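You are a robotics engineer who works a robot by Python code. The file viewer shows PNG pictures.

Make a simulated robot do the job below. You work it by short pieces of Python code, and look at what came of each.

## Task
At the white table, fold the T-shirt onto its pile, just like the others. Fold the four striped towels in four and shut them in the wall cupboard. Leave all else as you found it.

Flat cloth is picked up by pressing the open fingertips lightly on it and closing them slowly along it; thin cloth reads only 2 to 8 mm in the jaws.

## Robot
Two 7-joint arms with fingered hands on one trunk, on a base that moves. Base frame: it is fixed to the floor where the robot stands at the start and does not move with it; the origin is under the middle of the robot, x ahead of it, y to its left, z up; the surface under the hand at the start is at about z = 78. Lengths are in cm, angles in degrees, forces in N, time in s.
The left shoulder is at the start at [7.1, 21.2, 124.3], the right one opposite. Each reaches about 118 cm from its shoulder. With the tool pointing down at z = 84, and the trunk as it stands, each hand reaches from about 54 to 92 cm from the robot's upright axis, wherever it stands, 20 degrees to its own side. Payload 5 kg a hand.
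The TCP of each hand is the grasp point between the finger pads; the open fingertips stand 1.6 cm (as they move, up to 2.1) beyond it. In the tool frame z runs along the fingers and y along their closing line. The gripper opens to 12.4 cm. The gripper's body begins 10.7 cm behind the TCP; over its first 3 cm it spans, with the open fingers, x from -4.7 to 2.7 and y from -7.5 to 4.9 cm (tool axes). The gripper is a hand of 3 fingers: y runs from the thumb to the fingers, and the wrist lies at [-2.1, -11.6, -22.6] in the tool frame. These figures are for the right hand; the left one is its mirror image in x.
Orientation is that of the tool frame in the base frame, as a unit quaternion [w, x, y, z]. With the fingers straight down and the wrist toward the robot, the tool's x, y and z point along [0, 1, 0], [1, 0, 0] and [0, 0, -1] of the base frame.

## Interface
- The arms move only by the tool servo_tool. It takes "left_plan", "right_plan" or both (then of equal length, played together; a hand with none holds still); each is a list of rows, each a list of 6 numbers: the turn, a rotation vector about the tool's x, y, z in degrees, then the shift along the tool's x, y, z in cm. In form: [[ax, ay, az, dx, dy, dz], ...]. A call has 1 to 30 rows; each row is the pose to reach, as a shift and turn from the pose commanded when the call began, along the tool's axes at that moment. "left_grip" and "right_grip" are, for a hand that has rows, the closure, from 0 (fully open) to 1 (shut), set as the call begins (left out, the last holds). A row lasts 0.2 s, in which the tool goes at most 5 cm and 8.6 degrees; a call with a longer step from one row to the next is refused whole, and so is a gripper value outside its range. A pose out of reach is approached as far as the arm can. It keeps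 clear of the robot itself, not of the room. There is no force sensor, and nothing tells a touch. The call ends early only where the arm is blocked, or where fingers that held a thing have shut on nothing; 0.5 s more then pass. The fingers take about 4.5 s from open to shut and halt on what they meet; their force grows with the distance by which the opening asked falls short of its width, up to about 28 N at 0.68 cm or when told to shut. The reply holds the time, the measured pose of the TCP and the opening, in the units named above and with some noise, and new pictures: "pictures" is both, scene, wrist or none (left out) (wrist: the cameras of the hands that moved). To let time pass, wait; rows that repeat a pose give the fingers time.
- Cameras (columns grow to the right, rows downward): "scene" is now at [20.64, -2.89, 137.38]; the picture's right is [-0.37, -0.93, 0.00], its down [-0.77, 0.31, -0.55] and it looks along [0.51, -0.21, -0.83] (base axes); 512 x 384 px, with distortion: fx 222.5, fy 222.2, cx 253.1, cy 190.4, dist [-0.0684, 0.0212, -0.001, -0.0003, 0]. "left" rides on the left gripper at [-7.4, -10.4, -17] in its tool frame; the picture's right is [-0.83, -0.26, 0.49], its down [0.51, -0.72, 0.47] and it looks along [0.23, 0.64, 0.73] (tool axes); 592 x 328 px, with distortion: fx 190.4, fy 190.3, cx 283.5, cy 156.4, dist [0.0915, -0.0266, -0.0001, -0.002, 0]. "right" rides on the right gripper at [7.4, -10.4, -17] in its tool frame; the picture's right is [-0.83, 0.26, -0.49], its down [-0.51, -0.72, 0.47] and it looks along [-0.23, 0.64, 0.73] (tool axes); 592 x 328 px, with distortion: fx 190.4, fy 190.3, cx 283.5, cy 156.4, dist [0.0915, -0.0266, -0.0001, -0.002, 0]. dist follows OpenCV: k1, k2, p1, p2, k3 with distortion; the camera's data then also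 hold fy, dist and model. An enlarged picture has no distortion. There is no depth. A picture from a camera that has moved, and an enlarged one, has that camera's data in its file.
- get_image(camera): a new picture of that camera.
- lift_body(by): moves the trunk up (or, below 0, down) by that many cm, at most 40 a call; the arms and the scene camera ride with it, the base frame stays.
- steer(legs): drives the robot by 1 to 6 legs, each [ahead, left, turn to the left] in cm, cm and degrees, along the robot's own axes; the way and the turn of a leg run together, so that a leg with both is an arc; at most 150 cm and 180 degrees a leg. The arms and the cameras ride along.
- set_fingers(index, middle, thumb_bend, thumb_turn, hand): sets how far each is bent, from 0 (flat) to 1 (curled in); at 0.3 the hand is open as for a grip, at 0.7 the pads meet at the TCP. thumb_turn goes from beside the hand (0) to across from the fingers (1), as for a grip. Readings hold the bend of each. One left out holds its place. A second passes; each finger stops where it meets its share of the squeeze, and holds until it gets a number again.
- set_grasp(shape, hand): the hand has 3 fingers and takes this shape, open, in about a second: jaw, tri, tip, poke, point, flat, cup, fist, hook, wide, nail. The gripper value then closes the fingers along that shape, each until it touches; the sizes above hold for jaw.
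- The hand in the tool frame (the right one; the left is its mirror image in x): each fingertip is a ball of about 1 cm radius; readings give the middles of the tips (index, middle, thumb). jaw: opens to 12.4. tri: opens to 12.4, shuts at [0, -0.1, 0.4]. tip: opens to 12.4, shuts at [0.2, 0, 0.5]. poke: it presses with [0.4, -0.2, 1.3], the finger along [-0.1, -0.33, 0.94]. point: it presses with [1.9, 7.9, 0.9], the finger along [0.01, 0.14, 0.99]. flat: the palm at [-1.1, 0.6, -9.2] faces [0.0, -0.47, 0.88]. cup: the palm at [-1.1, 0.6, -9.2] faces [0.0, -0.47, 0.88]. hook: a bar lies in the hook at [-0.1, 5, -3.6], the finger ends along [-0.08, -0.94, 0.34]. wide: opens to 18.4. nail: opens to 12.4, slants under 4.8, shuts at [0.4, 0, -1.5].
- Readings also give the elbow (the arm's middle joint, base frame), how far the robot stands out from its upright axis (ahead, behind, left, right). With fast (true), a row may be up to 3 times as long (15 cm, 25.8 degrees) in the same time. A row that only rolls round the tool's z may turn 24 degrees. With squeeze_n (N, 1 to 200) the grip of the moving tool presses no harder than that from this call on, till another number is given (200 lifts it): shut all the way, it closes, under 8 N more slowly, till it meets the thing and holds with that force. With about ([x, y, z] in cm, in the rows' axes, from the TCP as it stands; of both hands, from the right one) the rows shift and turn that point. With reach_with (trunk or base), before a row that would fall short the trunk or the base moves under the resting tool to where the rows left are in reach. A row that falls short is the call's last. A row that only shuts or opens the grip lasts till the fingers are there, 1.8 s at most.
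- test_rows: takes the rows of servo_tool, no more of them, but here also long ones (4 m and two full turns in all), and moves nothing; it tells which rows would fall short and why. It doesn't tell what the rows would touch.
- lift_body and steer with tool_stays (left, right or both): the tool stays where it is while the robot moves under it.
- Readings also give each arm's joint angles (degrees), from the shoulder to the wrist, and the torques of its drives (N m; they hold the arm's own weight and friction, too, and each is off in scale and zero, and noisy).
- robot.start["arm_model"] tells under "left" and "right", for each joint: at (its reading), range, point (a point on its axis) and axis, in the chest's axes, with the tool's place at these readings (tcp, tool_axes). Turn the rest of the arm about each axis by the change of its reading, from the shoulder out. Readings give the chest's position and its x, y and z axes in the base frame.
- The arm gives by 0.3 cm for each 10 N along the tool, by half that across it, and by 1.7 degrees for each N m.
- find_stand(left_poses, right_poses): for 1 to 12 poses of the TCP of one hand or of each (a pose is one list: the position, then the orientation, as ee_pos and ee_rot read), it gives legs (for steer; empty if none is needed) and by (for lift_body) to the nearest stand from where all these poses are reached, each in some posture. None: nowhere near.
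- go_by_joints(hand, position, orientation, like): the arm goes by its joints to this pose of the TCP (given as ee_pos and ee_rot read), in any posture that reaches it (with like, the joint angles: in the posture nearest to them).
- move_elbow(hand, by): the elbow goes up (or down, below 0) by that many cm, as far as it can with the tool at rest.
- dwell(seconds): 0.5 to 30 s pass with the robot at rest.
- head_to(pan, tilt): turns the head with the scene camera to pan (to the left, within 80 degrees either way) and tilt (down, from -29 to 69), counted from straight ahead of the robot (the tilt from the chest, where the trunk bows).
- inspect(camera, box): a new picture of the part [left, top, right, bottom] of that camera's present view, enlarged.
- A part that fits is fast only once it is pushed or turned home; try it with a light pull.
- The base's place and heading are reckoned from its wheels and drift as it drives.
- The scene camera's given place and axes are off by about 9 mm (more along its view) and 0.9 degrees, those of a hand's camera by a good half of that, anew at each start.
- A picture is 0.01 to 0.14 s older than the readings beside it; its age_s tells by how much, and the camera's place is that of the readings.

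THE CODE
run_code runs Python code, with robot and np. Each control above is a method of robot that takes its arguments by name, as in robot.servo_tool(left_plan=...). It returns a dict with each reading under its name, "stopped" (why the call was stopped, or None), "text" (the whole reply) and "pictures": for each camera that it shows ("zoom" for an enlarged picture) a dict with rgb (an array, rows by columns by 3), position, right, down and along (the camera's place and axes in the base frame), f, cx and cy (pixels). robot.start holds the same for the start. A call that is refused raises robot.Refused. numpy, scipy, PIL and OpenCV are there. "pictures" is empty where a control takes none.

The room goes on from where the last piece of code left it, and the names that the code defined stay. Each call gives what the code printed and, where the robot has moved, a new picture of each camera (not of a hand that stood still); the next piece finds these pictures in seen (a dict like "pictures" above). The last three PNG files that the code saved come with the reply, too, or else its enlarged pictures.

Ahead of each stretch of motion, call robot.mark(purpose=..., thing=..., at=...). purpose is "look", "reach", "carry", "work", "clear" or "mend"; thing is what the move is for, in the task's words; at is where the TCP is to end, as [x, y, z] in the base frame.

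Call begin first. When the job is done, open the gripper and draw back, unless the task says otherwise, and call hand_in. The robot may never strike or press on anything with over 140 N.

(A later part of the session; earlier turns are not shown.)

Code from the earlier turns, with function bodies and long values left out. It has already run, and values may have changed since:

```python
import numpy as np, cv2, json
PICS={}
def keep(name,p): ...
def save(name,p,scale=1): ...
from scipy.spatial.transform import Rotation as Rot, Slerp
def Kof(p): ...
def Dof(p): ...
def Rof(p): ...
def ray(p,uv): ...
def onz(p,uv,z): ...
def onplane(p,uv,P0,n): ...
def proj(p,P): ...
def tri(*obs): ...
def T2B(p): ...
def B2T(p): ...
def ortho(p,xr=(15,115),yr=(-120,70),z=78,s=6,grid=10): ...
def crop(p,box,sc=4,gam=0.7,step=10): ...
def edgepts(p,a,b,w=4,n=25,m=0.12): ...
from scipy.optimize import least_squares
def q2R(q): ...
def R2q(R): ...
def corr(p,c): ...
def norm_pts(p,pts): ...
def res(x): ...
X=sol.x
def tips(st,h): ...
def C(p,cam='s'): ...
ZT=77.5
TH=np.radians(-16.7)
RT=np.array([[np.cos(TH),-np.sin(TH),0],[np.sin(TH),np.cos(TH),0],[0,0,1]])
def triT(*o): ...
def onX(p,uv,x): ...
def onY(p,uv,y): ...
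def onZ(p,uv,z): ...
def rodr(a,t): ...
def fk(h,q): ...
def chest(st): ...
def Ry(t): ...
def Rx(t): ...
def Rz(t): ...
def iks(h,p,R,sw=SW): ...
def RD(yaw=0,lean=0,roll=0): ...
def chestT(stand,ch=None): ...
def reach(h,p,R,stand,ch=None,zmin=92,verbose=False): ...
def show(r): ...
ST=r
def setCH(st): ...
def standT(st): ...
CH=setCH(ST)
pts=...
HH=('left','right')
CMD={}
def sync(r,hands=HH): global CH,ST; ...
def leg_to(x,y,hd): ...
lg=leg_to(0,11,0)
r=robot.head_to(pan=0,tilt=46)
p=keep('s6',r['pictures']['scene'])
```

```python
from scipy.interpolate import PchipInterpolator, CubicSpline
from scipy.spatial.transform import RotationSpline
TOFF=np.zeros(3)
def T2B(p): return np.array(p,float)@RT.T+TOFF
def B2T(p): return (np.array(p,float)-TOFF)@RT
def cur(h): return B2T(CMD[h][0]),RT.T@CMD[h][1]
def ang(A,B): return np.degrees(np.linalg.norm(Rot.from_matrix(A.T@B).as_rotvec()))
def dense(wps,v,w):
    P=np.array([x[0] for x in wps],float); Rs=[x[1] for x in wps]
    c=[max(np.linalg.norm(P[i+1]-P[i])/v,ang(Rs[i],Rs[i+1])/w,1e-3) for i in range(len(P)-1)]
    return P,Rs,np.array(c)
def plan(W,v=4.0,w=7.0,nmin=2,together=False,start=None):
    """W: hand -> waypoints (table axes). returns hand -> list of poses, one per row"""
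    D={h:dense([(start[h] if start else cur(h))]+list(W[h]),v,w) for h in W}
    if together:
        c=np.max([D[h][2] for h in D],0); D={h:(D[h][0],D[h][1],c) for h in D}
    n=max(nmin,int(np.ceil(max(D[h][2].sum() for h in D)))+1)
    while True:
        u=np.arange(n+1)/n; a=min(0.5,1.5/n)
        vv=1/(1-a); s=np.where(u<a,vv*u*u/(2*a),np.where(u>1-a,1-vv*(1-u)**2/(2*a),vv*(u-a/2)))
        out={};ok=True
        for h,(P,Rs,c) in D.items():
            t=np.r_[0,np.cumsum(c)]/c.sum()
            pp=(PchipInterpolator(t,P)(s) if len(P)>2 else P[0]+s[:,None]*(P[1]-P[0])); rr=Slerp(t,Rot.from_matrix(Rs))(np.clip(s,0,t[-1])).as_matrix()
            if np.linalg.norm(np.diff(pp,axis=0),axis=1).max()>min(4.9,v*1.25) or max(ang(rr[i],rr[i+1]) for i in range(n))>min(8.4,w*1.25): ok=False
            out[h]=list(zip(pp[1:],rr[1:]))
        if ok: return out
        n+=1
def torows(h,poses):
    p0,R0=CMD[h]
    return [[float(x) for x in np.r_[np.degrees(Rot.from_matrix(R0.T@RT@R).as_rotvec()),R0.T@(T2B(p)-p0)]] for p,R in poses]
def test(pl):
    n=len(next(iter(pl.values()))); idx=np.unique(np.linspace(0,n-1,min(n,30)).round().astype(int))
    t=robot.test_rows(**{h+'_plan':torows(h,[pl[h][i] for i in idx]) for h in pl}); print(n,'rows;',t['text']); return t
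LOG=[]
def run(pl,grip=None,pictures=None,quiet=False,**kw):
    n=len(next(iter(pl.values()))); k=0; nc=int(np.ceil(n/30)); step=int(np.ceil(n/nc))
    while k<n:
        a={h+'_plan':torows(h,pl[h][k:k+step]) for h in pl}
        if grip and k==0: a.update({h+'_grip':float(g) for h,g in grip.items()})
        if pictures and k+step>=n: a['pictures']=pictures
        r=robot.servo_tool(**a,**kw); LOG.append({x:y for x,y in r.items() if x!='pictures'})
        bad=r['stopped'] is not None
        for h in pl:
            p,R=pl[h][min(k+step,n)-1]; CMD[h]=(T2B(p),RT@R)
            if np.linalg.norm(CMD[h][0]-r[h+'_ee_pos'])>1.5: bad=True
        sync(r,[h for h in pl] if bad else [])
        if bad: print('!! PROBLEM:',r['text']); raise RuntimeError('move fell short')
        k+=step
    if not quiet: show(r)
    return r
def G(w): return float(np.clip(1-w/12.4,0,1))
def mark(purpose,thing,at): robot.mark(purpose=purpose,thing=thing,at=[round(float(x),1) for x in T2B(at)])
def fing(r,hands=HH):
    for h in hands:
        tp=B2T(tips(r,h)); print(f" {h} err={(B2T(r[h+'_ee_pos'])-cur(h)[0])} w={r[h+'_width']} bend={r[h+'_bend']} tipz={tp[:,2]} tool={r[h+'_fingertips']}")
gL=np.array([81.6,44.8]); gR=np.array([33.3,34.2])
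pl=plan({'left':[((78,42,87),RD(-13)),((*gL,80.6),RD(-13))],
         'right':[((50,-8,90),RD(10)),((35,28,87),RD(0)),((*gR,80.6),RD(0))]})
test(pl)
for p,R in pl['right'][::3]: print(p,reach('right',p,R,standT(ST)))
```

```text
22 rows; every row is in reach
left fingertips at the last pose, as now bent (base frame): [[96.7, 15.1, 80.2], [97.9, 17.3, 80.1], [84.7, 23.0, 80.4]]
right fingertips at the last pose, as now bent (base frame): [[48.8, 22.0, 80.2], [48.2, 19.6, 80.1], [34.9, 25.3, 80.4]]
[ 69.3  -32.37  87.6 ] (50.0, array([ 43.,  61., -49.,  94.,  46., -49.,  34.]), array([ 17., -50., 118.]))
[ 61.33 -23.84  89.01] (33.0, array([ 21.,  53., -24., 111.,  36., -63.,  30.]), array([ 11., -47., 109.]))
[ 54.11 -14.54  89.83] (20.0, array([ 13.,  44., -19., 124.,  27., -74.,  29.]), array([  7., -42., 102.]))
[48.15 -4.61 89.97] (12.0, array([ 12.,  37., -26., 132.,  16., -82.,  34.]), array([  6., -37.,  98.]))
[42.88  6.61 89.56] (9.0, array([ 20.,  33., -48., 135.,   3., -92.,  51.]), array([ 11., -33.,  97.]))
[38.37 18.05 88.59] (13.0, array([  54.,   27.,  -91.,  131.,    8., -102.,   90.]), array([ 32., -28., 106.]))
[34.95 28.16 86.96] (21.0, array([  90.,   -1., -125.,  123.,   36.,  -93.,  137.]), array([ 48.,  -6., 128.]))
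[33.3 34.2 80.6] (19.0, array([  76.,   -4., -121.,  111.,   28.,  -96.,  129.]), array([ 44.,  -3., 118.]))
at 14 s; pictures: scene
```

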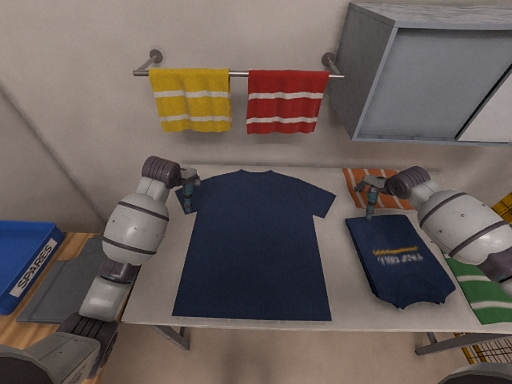

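```python
gL=np.array([81.6,44.8]); gR=np.array([32.2,32.5])
pl=plan({'left':[((78,42,87),RD(-13)),((*gL,80.4),RD(-13))],
         'right':[((52,-8,90),RD(30)),((35,27,87),RD(45)),((*gR,80.4),RD(45))]})
t=test(pl)
for p,R in pl['right'][::3]: print(p,reach('right',p,R,standT(ST)))
assert 'every row' in t['text']
mark('reach','T-shirt',(*gL,79.3))
r=run(pl,grip={'left':G(4.5),'right':G(4.5)}); fing(r)
```

```text
21 rows; every row is in reach
left fingertips at the last pose, as now bent (base frame): [[96.7, 15.1, 80.0], [97.9, 17.3, 79.9], [84.7, 23.0, 80.2]]
right fingertips at the last pose, as now bent (base frame): [[46.0, 26.0, 80.1], [47.3, 23.9, 80.0], [33.9, 18.5, 80.2]]
[ 69.38 -32.26  87.62] (50.0, array([ 43.,  61., -49.,  94.,  46., -48.,  33.]), array([ 17., -50., 118.]))
[ 61.99 -22.92  89.08] (35.0, array([ 25.,  55., -28., 109.,  43., -59.,  22.]), array([ 12., -48., 111.]))
[ 55.05 -12.94  89.9 ] (24.0, array([ 16.,  46., -20., 120.,  40., -68.,  12.]), array([  9., -43., 104.]))
[48.87 -2.36 89.93] (16.0, array([ 16.,  40., -28., 128.,  33., -73.,  13.]), array([  9., -39., 100.]))
[43.19  9.31 89.38] (12.0, array([ 23.,  36., -46., 132.,  23., -77.,  24.]), array([ 13., -36.,  99.]))
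[38.07 20.55 88.21] (14.0, array([ 35.,  30., -68., 130.,  16., -79.,  37.]), array([ 22., -31., 100.]))
[33.7  29.57 84.94] (20.0, array([ 48.,  22., -88., 124.,  12., -77.,  52.]), array([ 30., -24., 102.]))
t=18.5 stopped=None base=[3.15, 11.04, -16.9] chest=[2.17, 11.37, 137.7] bow=8.2 travel=[-55.7, 0.6]
 left: T[81.57 44.8  80.43] w=4.5 elbowT[ 27.  50. 101.] q=[38.7, 22.3, -11.9, 69.3, 32.5, -60.7, -11.5] tq=[34.19, 15.07, 7.72, 19.61, 0.26, 1.01, 0.28]
 right: T[32.2  32.53 80.46] w=4.56 elbowT[ 14. -19.  92.] q=[23.4, 14.8, -70.6, 118.3, 1.3, -76.3, 30.6] tq=[12.59, -8.21, 7.4, 16.61, -0.22, 0.72, -0.07]
 left err=[-0.03 -0.    0.03] w=4.5 bend=[0.56, 0.56, 0.56, 1.0] tipz=[79.91 79.9  80.01] tool=[[-0.83, 3.25, 0.52], [1.53, 3.19, 0.52], [0.04, -3.31, 0.42]]
 right err=[0.   0.03 0.06] w=4.56 bend=[0.56, 0.56, 0.55, 1.0] tipz=[79.99 79.96 80.12] tool=[[0.83, 3.21, 0.47], [-1.53, 3.17, 0.51], [0.01, -3.31, 0.33]]
at 18 s; pictures: scene, right, left
```

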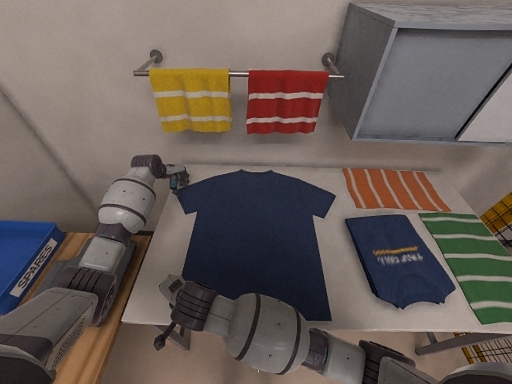

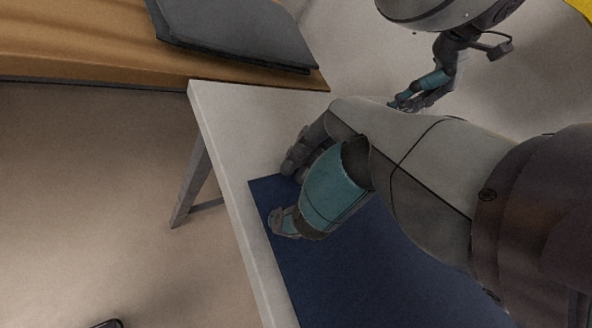

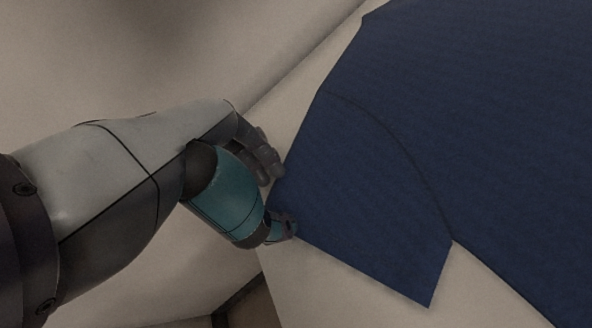

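```python
keep('s7',seen['scene']);keep('l7',seen['left']);keep('r7',seen['right'])
def markT(im,xr,yr,s,P,col=(255,0,0),rad=3):
    for p in np.atleast_2d(P): cv2.circle(im,(int(round((yr[1]-p[1])*s)),int(round((xr[1]-p[0])*s))),rad,col,-1)
    return im
def handview(h,p,st,z=None,half=12,s=22):
    c=B2T(st[h+'_ee_pos']); xr=(int(c[0])-half,int(c[0])+half); yr=(int(c[1])-half,int(c[1])+half)
    im=ortho(C(p,h),xr,yr,z or ZT,s,5); return markT(im,xr,yr,s,B2T(tips(st,h)))
save('hv',np.hstack([handview(h,seen[h],ST) for h in HH]))
z=robot.inspect(camera='scene',box=[330,155,512,335])['pictures']['zoom']; keep('z_tow',z)
save('otow',ortho(C(z),xr=(20,110),yr=(-105,-20),z=ZT+0.3,s=10,grid=5))
z=robot.inspect(camera='scene',box=[125,40,355,145])['pictures']['zoom']; keep('z_rail',z); save('z_rail',z,2)
```

```text
at 18 s; pictures: hv.png, otow.png, z_rail.png
```

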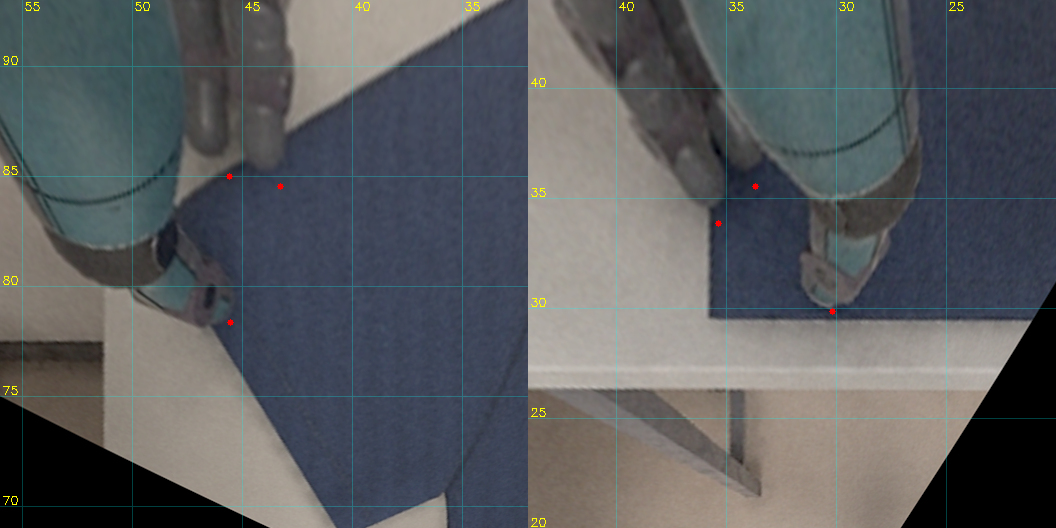

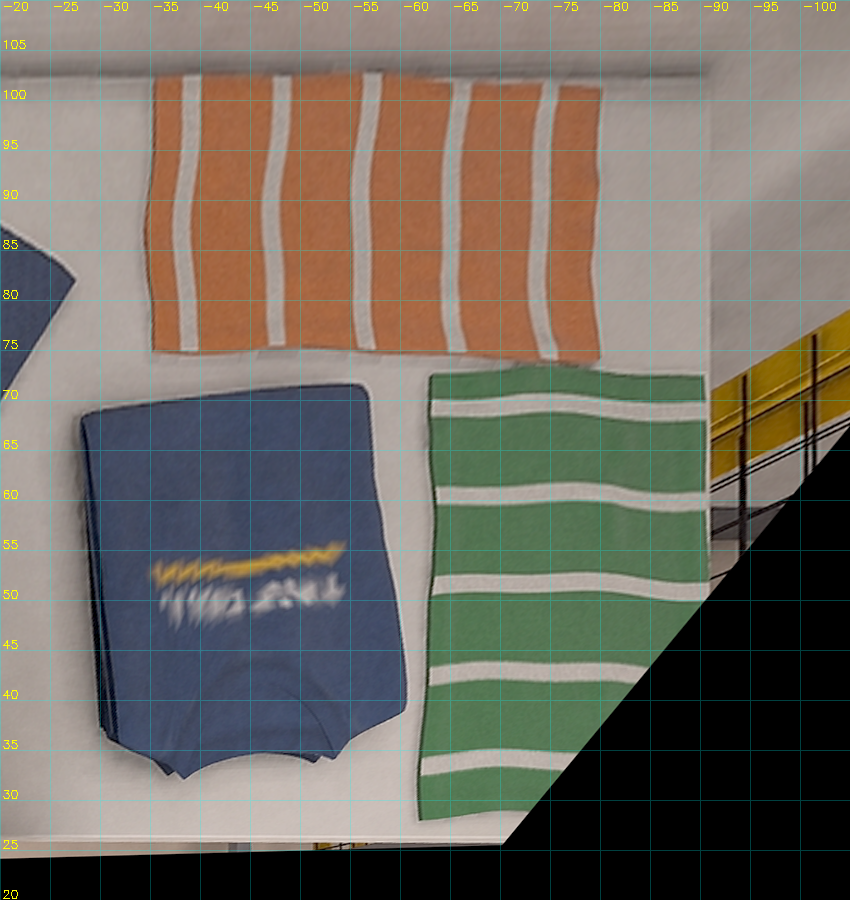

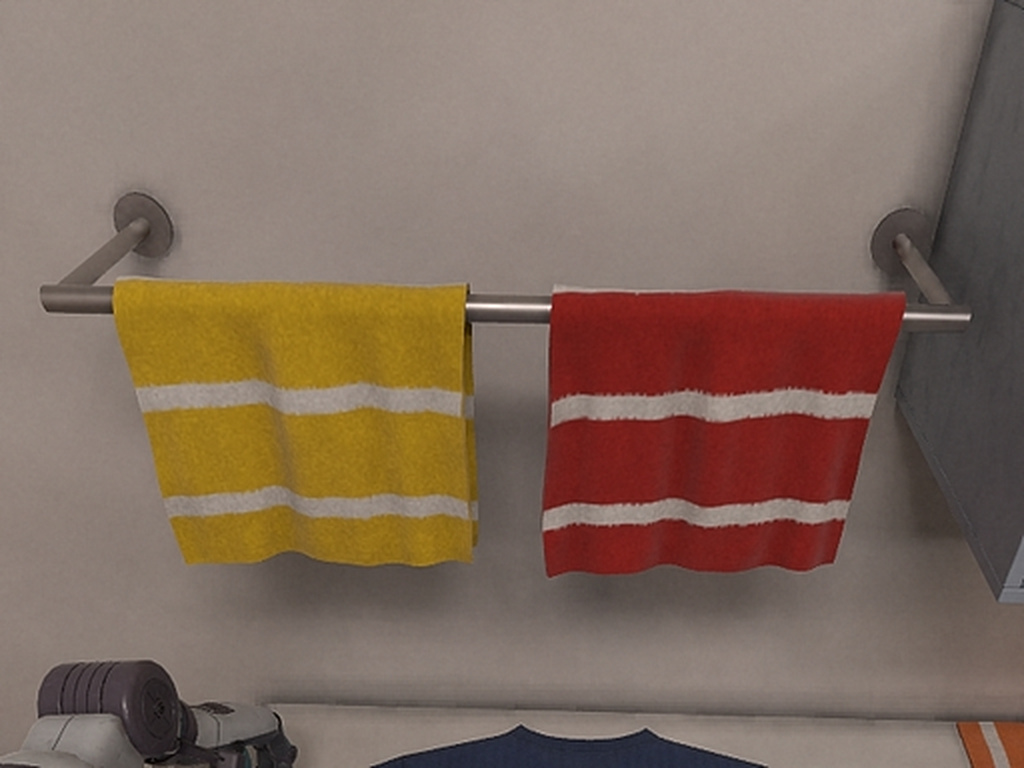

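```python
gL=np.array([81.5,44.1]); gR=np.array([32.9,32.0])
def fz(r,h):
    q=r[h+'_joint angles']; cp,cR=chest(r); p,R,P,A=fk(h,q)
    J=np.array([np.r_[np.cross(A[i],(p-P[i])/100),A[i]] for i in range(7)])
    return J,np.array(r[h+'_joint torques']),cR
def force(r,r0,h):
    J,t,cR=fz(r,h); t0=np.array(r0[h+'_joint torques'])
    f=np.linalg.lstsq(J[:,:3],-(t-t0),rcond=None)[0]; return RT.T@cR@f
r0=None
for z in (79.6,79.25,78.9):
    r=run({'left':[((*gL,z),RD(-13))],'right':[((*gR,z),RD(45))]},quiet=True); 
    r0=r0 or r
    print(z,r['t']); fing(r); print('   F',[force(r,r0,h) for h in HH])
    if max(r[h+'_ee_pos'][2]-z for h in HH)>0.25: break
```

```text
79.6 19.1
 left err=[-0.06  0.04  0.22] w=4.5 bend=[0.56, 0.56, 0.56, 1.0] tipz=[79.3  79.29 79.42] tool=[[-0.83, 3.25, 0.52], [1.53, 3.19, 0.52], [0.01, -3.45, 0.41]]
 right err=[0.03 0.08 0.32] w=4.59 bend=[0.56, 0.56, 0.55, 1.0] tipz=[79.46 79.43 79.6 ] tool=[[0.83, 3.21, 0.47], [-1.53, 3.17, 0.51], [0.03, -3.31, 0.31]]
   F [array([0., 0., 0.]), array([0., 0., 0.])]
at 19 s; pictures: scene, right, left
```

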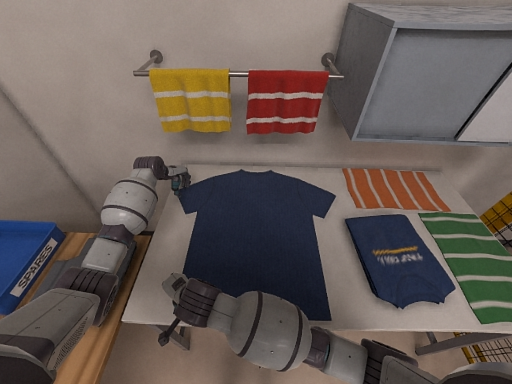

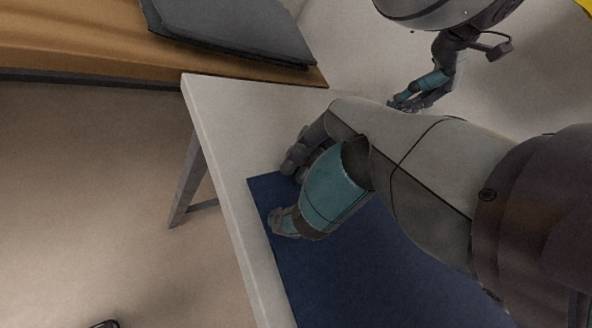

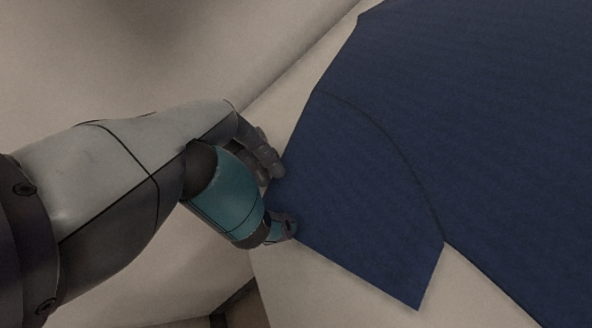

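```python
print('F vs hover',[force(LOG[-1],LOG[-2],h) for h in HH])
g=robot.get_image(camera='left'); print(g['text'])
if 'left_ee_pos' in g:
    fing(g); print([force(g,LOG[-2],h) for h in HH])
for L in LOG: print(L['left_joint torques'],L['right_joint torques'])
z=robot.inspect(camera='left',box=[230,130,330,260])['pictures']['zoom']; save('zl',crop(z,(0,0,z['rgb'].shape[1],z['rgb'].shape[0]),2,step=0))
z=robot.inspect(camera='right',box=[230,130,330,260])['pictures']['zoom']; save('zr',crop(z,(0,0,z['rgb'].shape[1],z['rgb'].shape[0]),2,step=0))
```

```text
F vs hover [array([-4.26,  1.62,  6.84]), array([-1.42,  0.39,  6.57])]
taken
[34.19, 15.07, 7.72, 19.61, 0.26, 1.01, 0.28] [12.59, -8.21, 7.4, 16.61, -0.22, 0.72, -0.07]
[31.44, 12.39, 6.33, 16.8, 0.33, 0.54, 0.16] [11.45, -5.07, 6.86, 12.98, -0.09, 0.08, -0.19]
at 19 s; pictures: zl.png, zr.png
```

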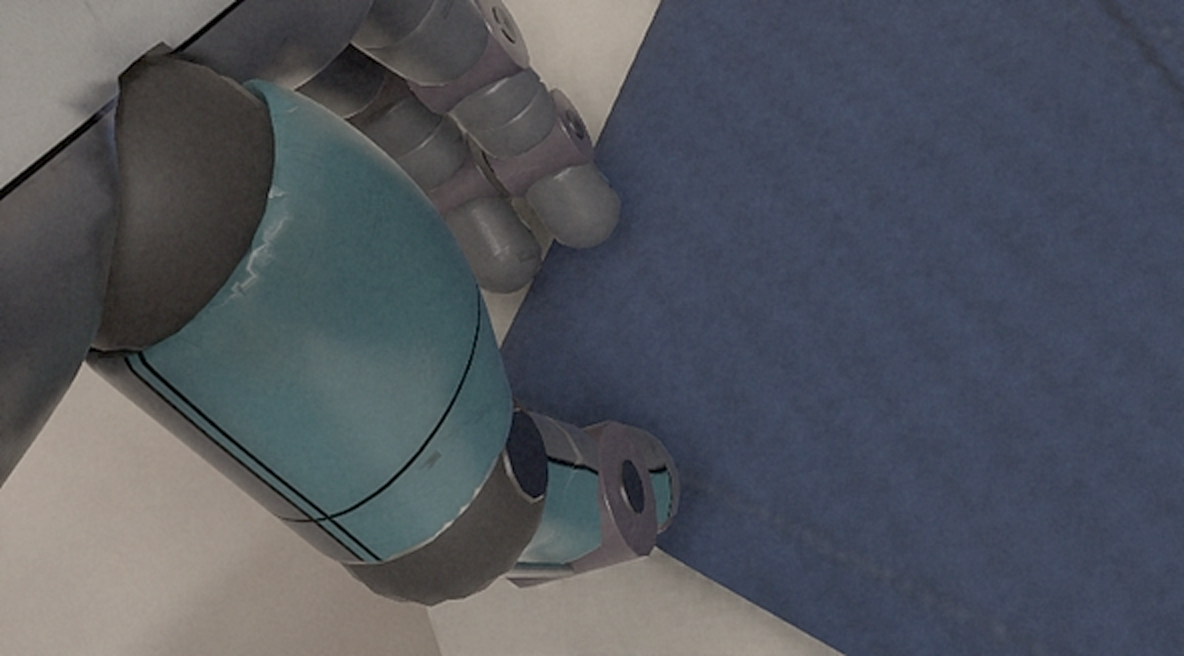

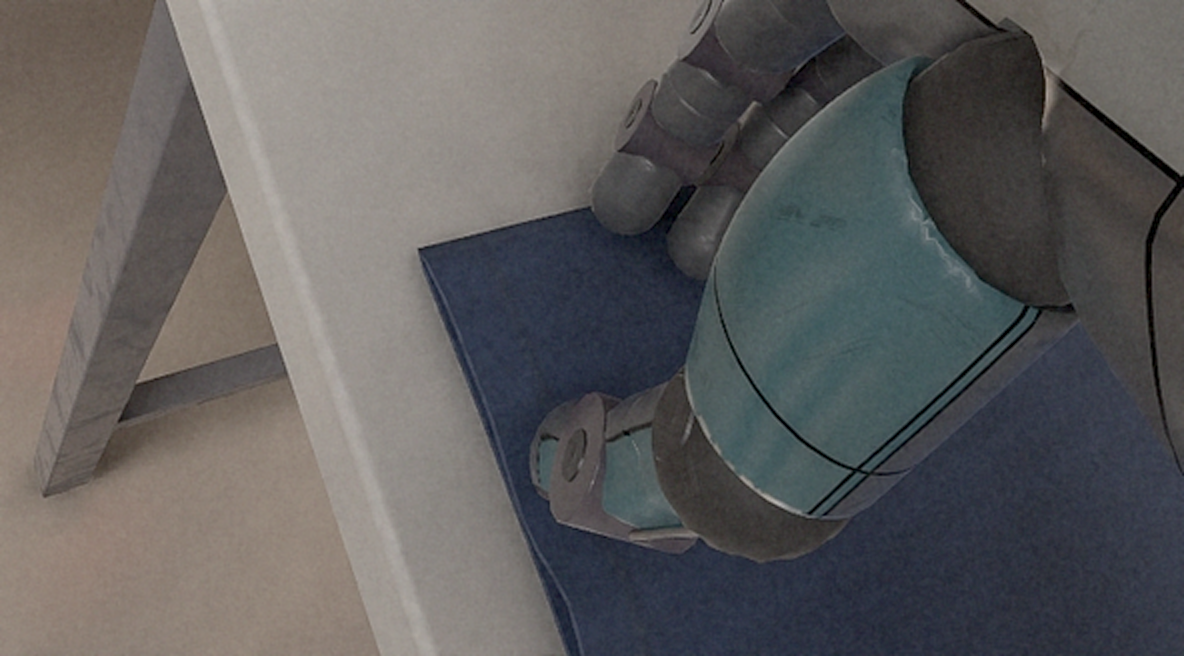

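```python
def zoomhand(h,box=None,name=None,sc=1.5):
    z=robot.inspect(camera=h,box=box or [215,110,350,270])['pictures']['zoom']
    im=crop(z,(0,0,z['rgb'].shape[1],z['rgb'].shape[0]),sc,gam=0.6,step=0)
    if name: save(name,im)
    return im
def zh(hands=HH,box=None,sc=1.3): save('zh',np.hstack([zoomhand(h,box,sc=sc) for h in hands]))
mark('reach','T-shirt',(*gL,79.5))
pl={'left':[(np.array([*gL,79.52]),RD(-13))]*10,'right':[(np.array([*gR,79.55]),RD(45))]*10}
r=run(pl,grip={'left':1,'right':1}); fing(r); print([force(r,LOG[0],h) for h in HH])
zh()
```

```text
t=23.6 stopped=None base=[3.15, 11.04, -16.9] chest=[2.06, 11.35, 137.71] bow=8.1 travel=[-55.7, 0.6]
 left: T[81.48 44.   79.86] w=0.0 elbowT[ 26.  50. 101.] q=[38.4, 21.8, -12.1, 69.2, 32.0, -60.0, -11.1] tq=[29.44, 15.35, 7.36, 15.76, -0.25, 0.4, 0.1]
 right: T[32.93 32.03 79.95] w=0.0 elbowT[ 14. -19.  92.] q=[23.6, 15.4, -70.0, 117.6, 2.0, -75.1, 30.2] tq=[12.21, -6.14, 6.35, 13.3, -0.05, 0.28, -0.14]
 left err=[-0.02 -0.1   0.34] w=0.0 bend=[0.68, 0.71, 0.7, 1.0] tipz=[79.29 79.23 79.43] tool=[[-0.75, 0.89, 0.58], [1.75, 0.2, 0.62], [0.12, -0.79, 0.43]]
 right err=[0.03 0.03 0.4 ] w=0.0 bend=[0.7, 0.71, 0.7, 1.0] tipz=[79.47 79.52 79.55] tool=[[0.97, 0.19, 0.48], [-1.46, 0.36, 0.43], [-0.21, -1.15, 0.4]]
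[array([-1.8 , -1.51,  7.17]), array([-1.78, -1.26,  6.34])]
at 24 s; pictures: scene, right, left, zh.png
```

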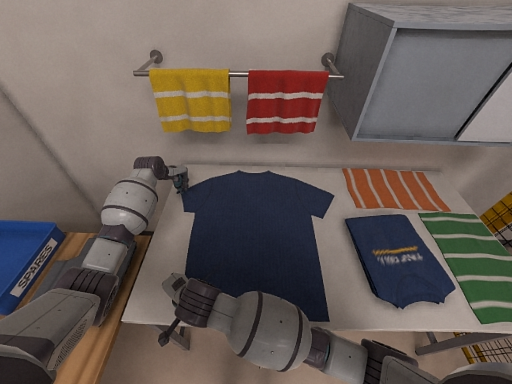

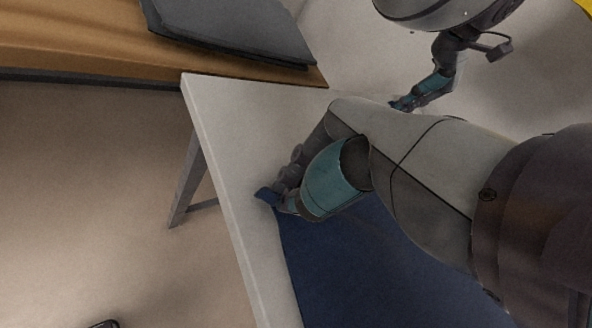

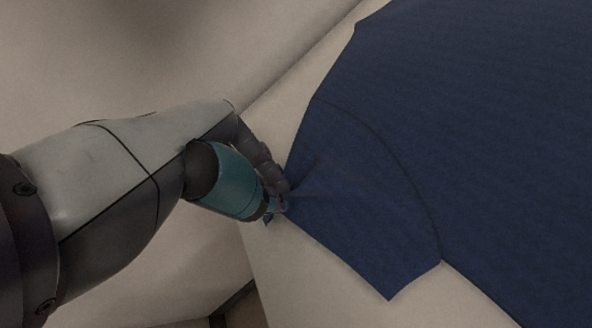

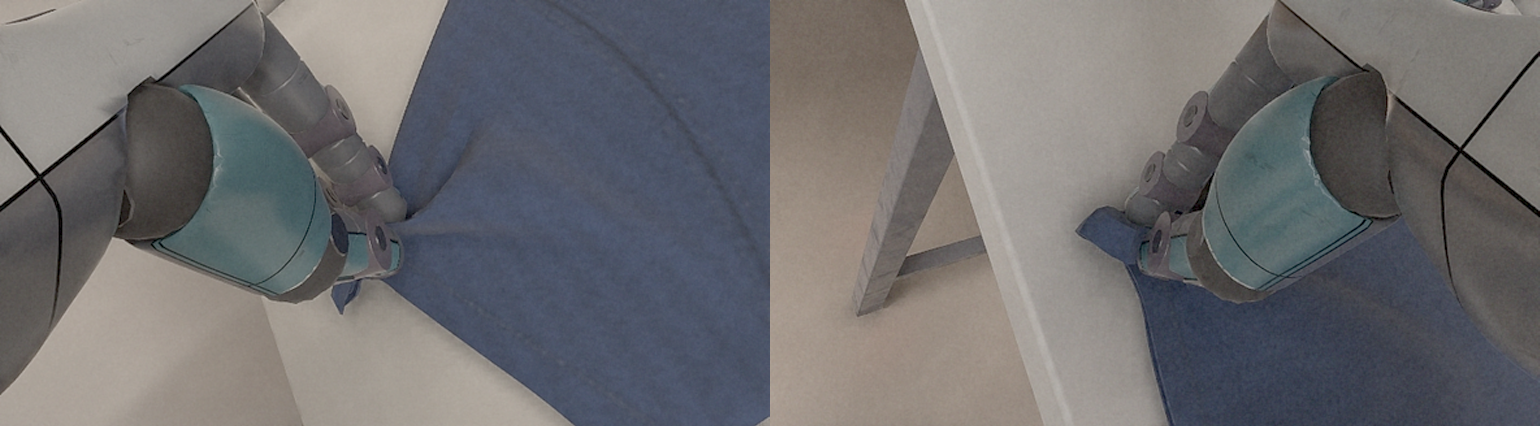

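```python
def res2(x):
    r_=res(x); r_[-1]=(x[18]-78.15)/0.15; return r_
sol=least_squares(res2,X,loss='soft_l1'); X2=sol.x; print(X2[:19].round(2), np.sqrt(np.mean(res(X2)[:-19]**2))*0.9)
CAL={'s':X2[0:6],'l':X2[6:12],'r':X2[12:18]}; ZT=78.15
def top(xr=(20,110),yr=(-35,60),z=None,s=10,name='top',grid=5,tipsof=None):
    z=z or ZT; p=robot.get_image(camera='scene')['pictures']['scene']
    cs=T2B([[x,y,z] for x in xr for y in yr]); uv=proj(C(p),cs)
    uv=uv[uv[:,0]>-999]
    box=[int(max(0,uv[:,0].min())),int(max(0,uv[:,1].min())),int(min(512,uv[:,0].max())),int(min(384,uv[:,1].max()))]
    zp=robot.inspect(camera='scene',box=box)['pictures']['zoom']
    im=ortho(C(zp),xr,yr,z,s,grid)
    for h in HH: markT(im,xr,yr,s,B2T(ST[h+'_ee_pos']))
    if name: save(name,im)
    return C(zp)
save('o6',ortho(C(PICS['s6']),(20,110),(-35,60),ZT,10,5))
top();
```

```text
[-0.13 -0.71 -1.74  0.73  0.72 -1.47 -0.38 -0.01 -0.3   0.26  0.14 -0.08 -0.59  0.    0.33 -0.11  0.16 -0.65 78.07] 0.12253954223184263
at 26 s; pictures: o6.png, top.png
```

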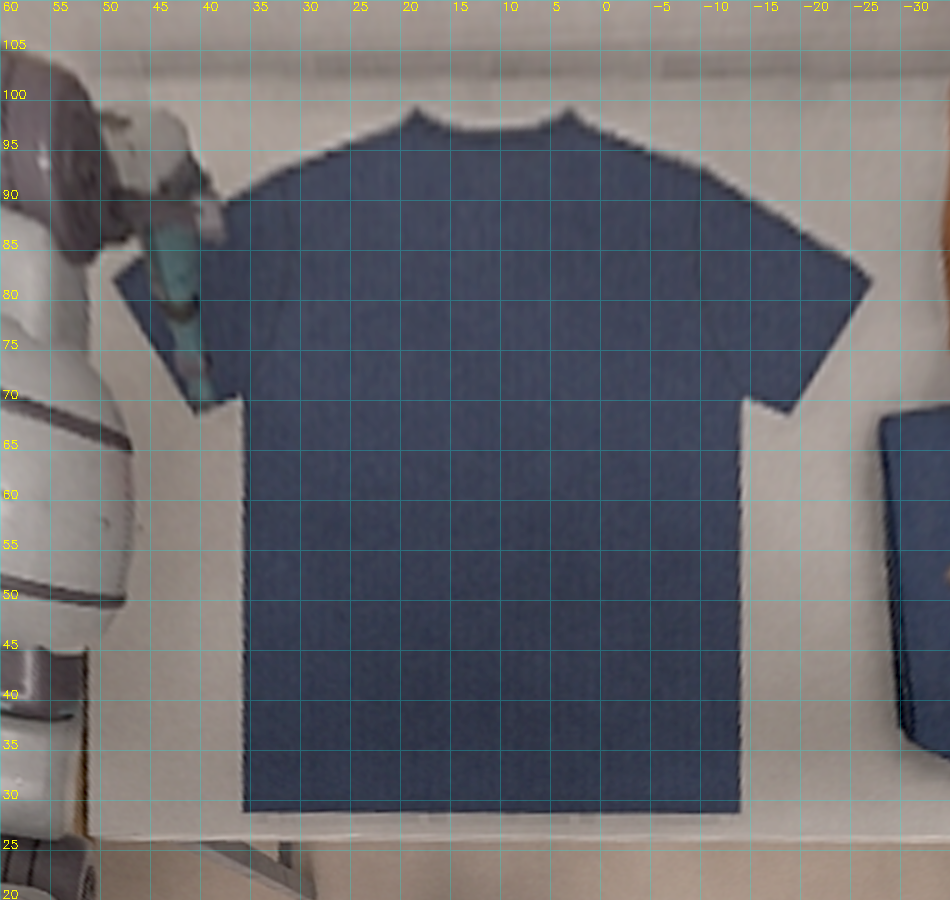

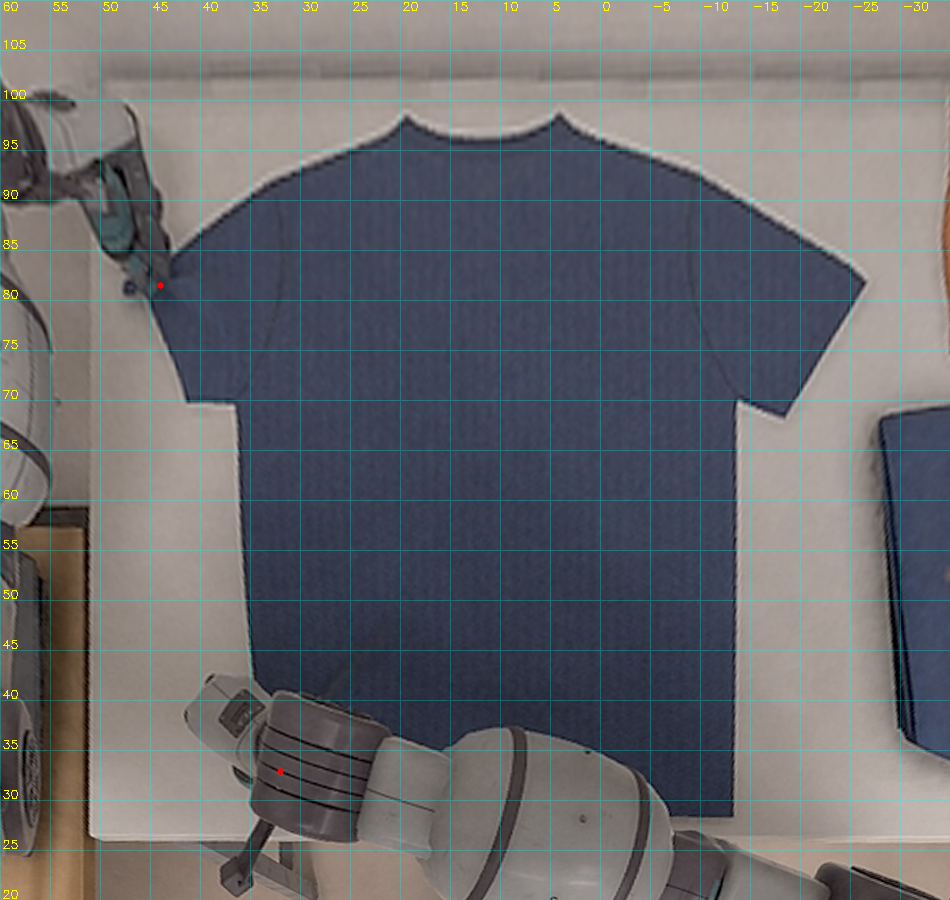

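```python
def arc(p0,p1,hgt,R0,R1,n=8,lean=0):
    p0=np.array(p0,float);p1=np.array(p1,float); S=Slerp([0,1],Rot.from_matrix([R0,R1])); out=[]
    for th in np.linspace(0,np.pi,n+1)[1:]:
        s=(1-np.cos(th))/2; s=0.7*s+0.3*th/np.pi
        p=p0+(p1-p0)*s; p[2]+=hgt*np.sin(th)
        out.append((p,Ry(-np.radians(lean*np.sin(th)))@S(th/np.pi).as_matrix()))
    return out
AL=arc((*gL,79.9),(81.3,8.5,82.0),11,RD(-13),RD(8,0,35),lean=12)
AR=arc((*gR,79.9),(32.5,19.5,82.0),5.5,RD(45),RD(5,0,35))
test(plan({'left':AL,'right':AR},v=2.5,together=True))
mark('work','T-shirt',AL[-1][0])
r=run(plan({'left':AL[:4],'right':AR[:4]},v=2.5,together=True)); fing(r)
zh(box=[150,80,420,320])
```

```text
19 rows; every row is in reach
left fingertips at the last pose, as now bent (base frame): [[81.2, -15.6, 81.1], [80.8, -13.6, 82.6], [79.6, -14.8, 81.7]]
right fingertips at the last pose, as now bent (base frame): [[37.1, 10.3, 82.2], [36.9, 8.3, 80.9], [35.6, 9.5, 81.5]]
t=31.2 stopped=None base=[3.15, 11.04, -16.9] chest=[2.27, 11.38, 137.64] bow=8.3 travel=[-55.7, 0.6]
 left: T[81.38 26.25 91.88] w=0.0 elbowT[28. 41. 99.] q=[39.4, 12.3, -27.6, 89.1, -9.3, -74.1, 20.1] tq=[34.04, 2.42, 7.88, 20.25, -1.04, 1.08, 0.29]
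 right: T[32.66 25.77 86.42] w=0.0 elbowT[  7. -26.  93.] q=[14.1, 23.2, -58.0, 130.9, 3.6, -72.1, 46.4] tq=[9.49, -1.61, 5.7, 16.66, -0.07, 0.99, -0.01]
 left err=[-0.02 -0.05 -0.07] w=0.0 bend=[0.68, 0.71, 0.7, 1.0] tipz=[91.27 92.09 91.37] tool=[[-0.75, 0.89, 0.58], [1.74, 0.18, 0.38], [0.12, -0.79, 0.43]]
 right err=[-0.04  0.02 -0.03] w=0.0 bend=[0.71, 0.71, 0.7, 1.0] tipz=[86.27 85.49 85.82] tool=[[0.93, 0.13, 0.46], [-1.47, 0.55, 0.54], [-0.39, -1.24, 0.44]]
at 31 s; pictures: scene, right, left, zh.png
```

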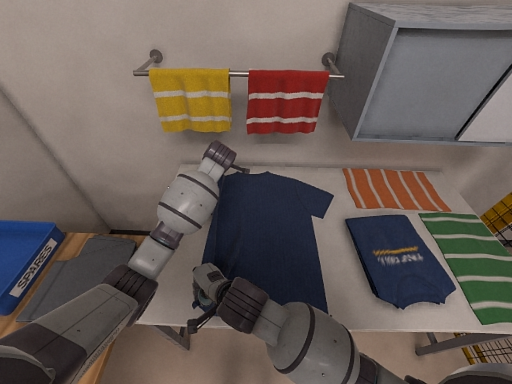

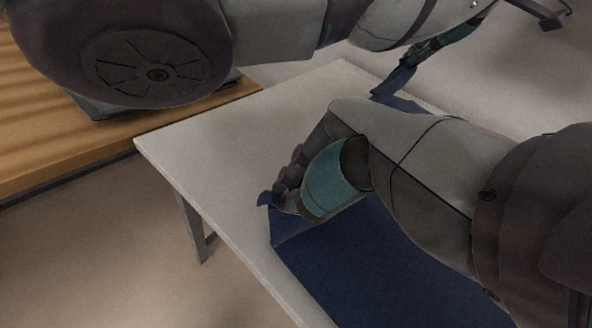

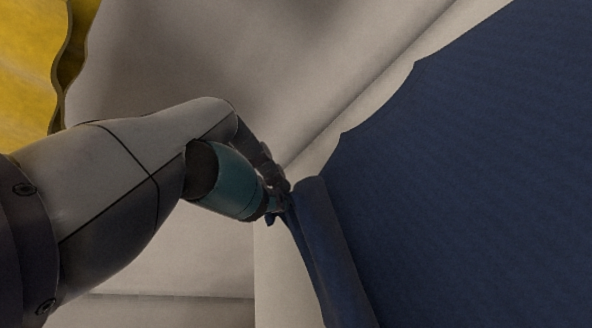

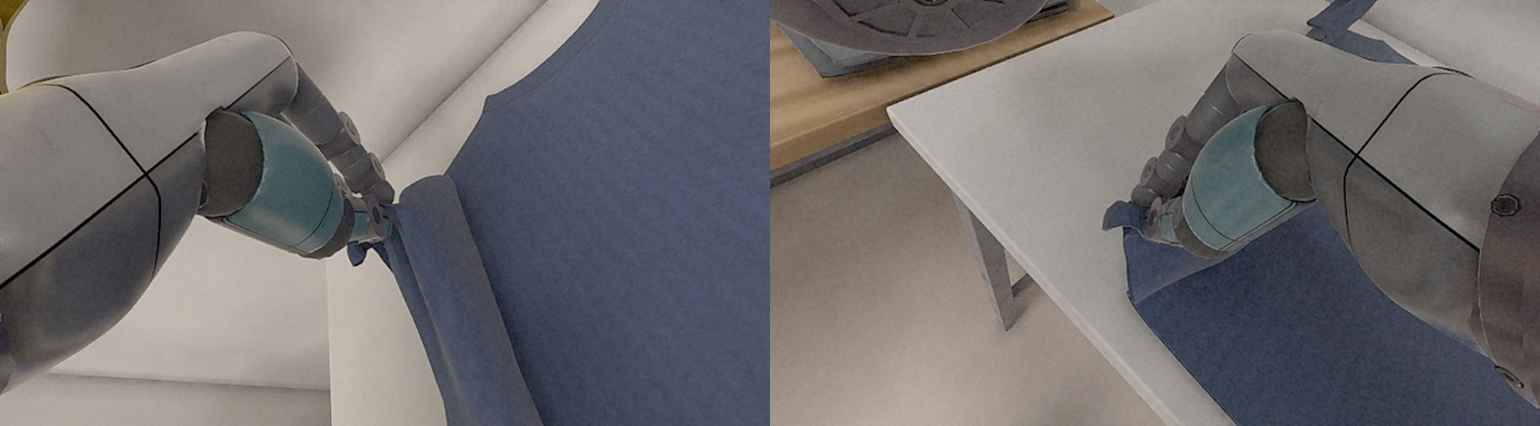

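```python
z=robot.inspect(camera='scene',box=[170,130,350,330])['pictures']['zoom']; save('zs',crop(z,(0,0,512,384),2,gam=0.55,step=0))
z=robot.inspect(camera='right',box=[340,10,480,130])['pictures']['zoom']; save('zr',crop(z,(0,0,592,328),2,gam=0.55,step=0))
```

```text
at 35 s; pictures: zs.png, zr.png
```

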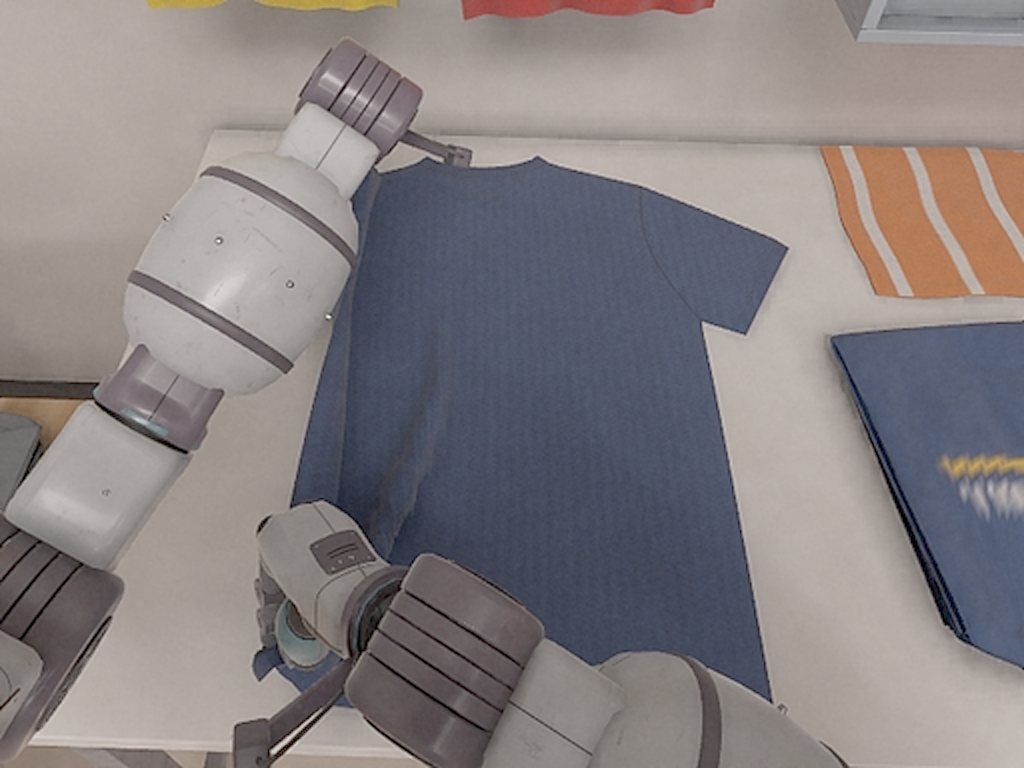

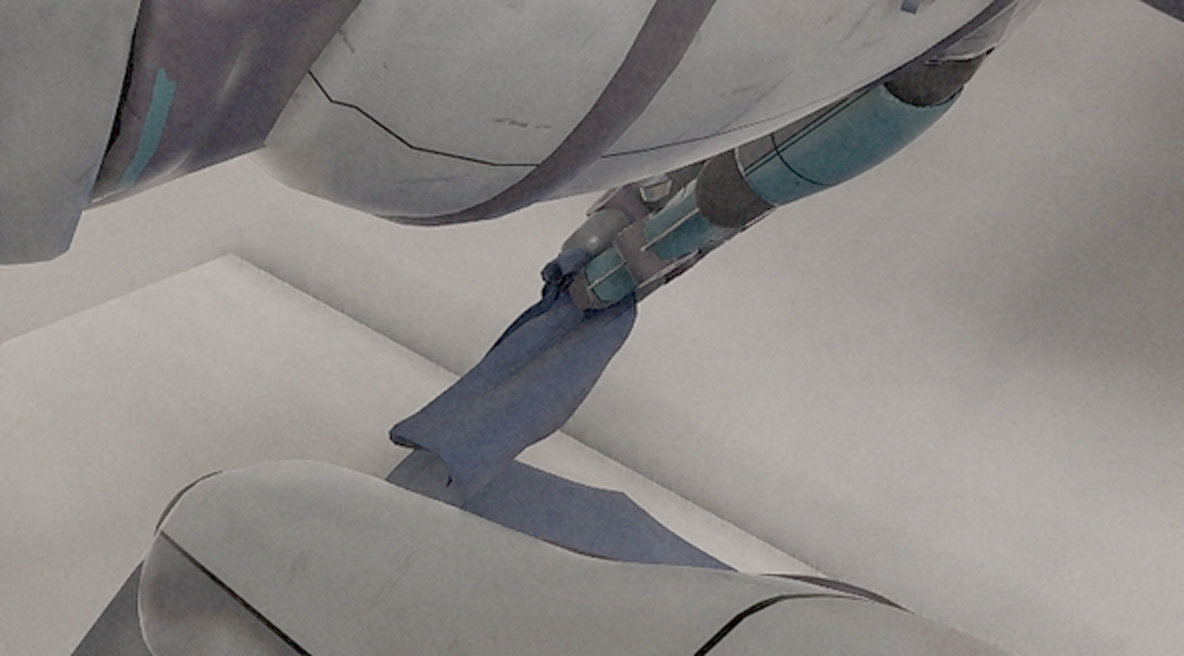

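```python
def RL(yaw,lean,roll): return Ry(-np.radians(lean))@RD(yaw,0,roll)
WL=[((82.2,23,95.5),RL(0,26,22)),((82.2,16,93),RL(3,22,28)),((82,10.5,87.5),RL(6,12,33)),((81.8,8.3,83),RL(8,3,35))]
WR=[((32.3,24.5,86.4),RD(22,0,22)),((32.3,22,85.5),RD(15,0,28)),((32.3,20,84),RD(9,0,33)),((32.3,19.2,82.5),RD(5,0,35))]
pl=plan({'left':WL,'right':WR},v=2.5,together=True); t=test(pl); assert 'every row' in t['text']
r=run(pl); fing(r); zh(box=[150,80,420,320]); top();
```

```text
12 rows; every row is in reach
left fingertips at the last pose, as now bent (base frame): [[81.6, -16.1, 82.1], [81.2, -14.0, 83.5], [80.0, -15.2, 82.7]]
right fingertips at the last pose, as now bent (base frame): [[36.8, 10.0, 82.7], [36.8, 8.1, 81.3], [35.3, 9.2, 82.0]]
t=39.9 stopped=None base=[3.15, 11.04, -16.9] chest=[2.23, 11.41, 137.68] bow=8.2 travel=[-55.7, 0.6]
 left: T[81.83  8.23 82.94] w=0.0 elbowT[ 38.  24. 108.] q=[56.9, -6.5, -55.0, 48.6, -16.5, -85.6, 44.5] tq=[38.01, -9.74, 6.46, 17.16, -1.45, 0.17, 0.26]
 right: T[32.32 19.21 82.49] w=0.0 elbowT[ -5. -31.  95.] q=[-3.0, 29.7, -44.7, 130.4, 2.0, -52.4, 62.6] tq=[2.39, 3.25, 4.74, 16.72, 0.22, 0.96, -0.22]
 left err=[ 0.03 -0.07 -0.06] w=0.0 bend=[0.68, 0.71, 0.7, 1.0] tipz=[82.05 83.63 82.65] tool=[[-0.76, 0.92, 0.62], [1.74, 0.18, 0.38], [0.21, -0.63, 0.46]]
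 right err=[ 0.02  0.01 -0.01] w=0.0 bend=[0.71, 0.71, 0.7, 1.0] tipz=[82.65 81.21 81.9 ] tool=[[0.93, 0.13, 0.46], [-1.47, 0.55, 0.54], [-0.39, -1.24, 0.44]]
at 41 s; pictures: scene, right, left, zh.png, top.png
```

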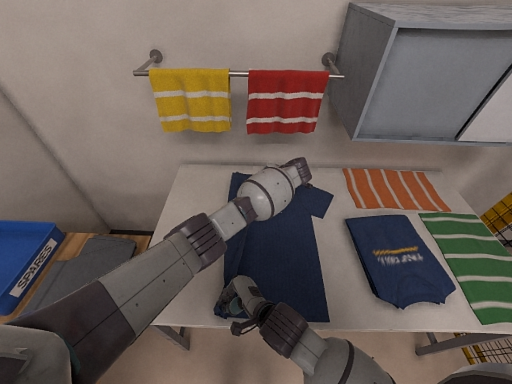

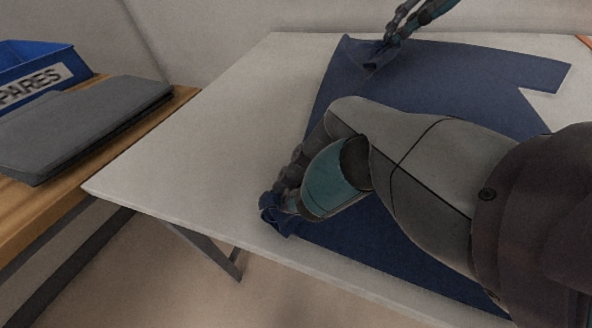

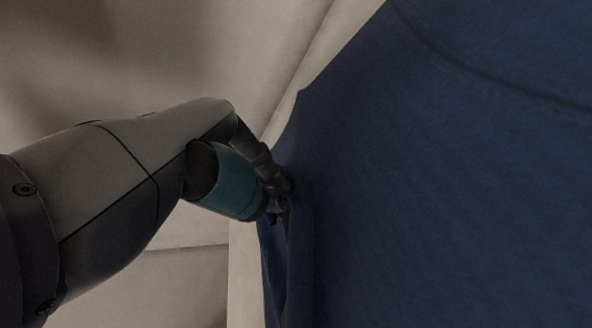

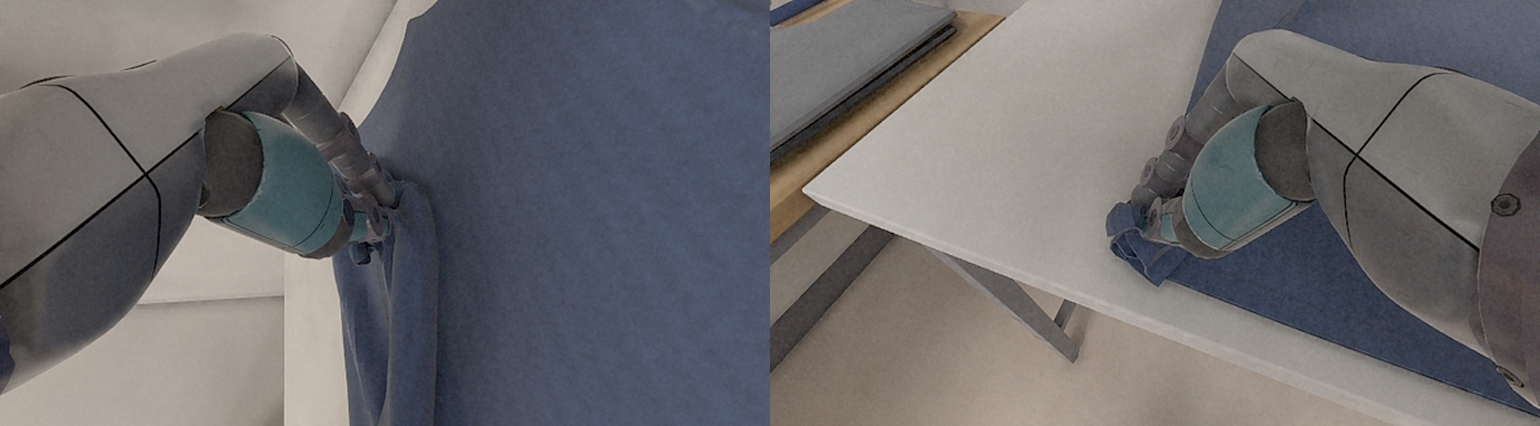

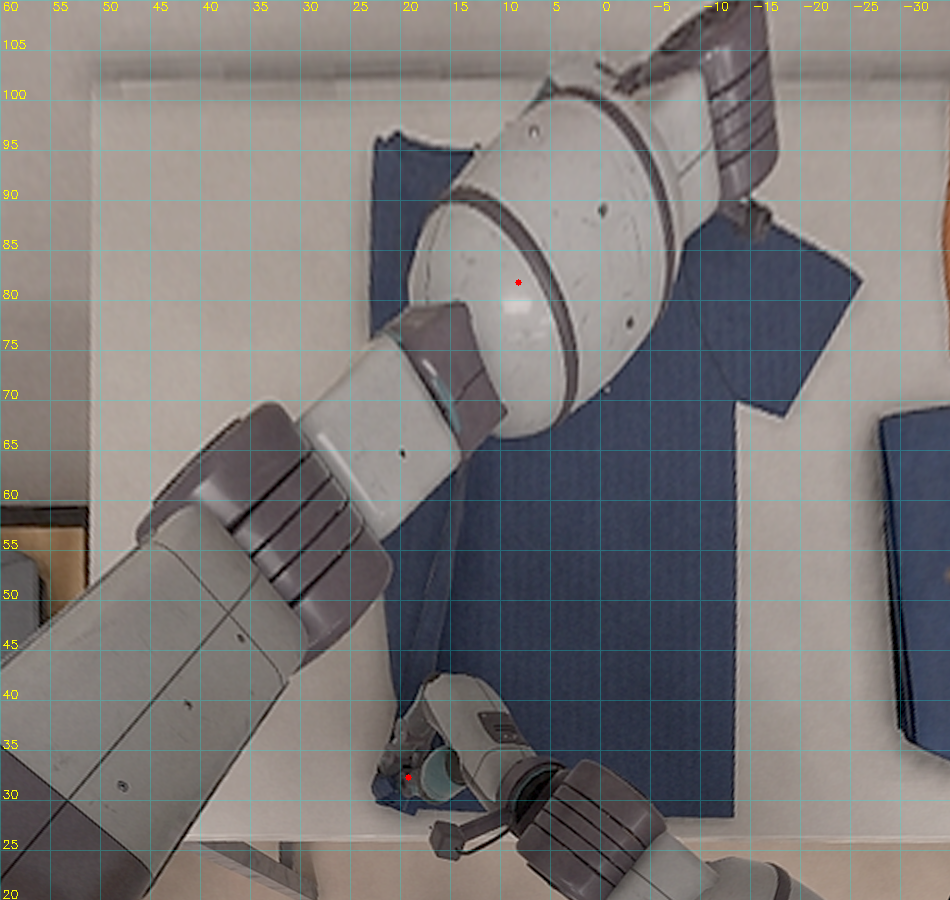

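```python
def zoom(cam,box,name,gam=0.5,sc=2):
    z=robot.inspect(camera=cam,box=box)['pictures']['zoom']; H,W=z['rgb'].shape[:2]
    save(name,crop(z,(0,0,W,H),sc,gam=gam,step=0)); return C(z,cam)
zoom('right',[300,20,440,110],'z1'); zoom('right',[230,150,350,250],'z2'); zoom('scene',[195,225,285,335],'z3');
```

```text
at 45 s; pictures: z1.png, z2.png, z3.png
```

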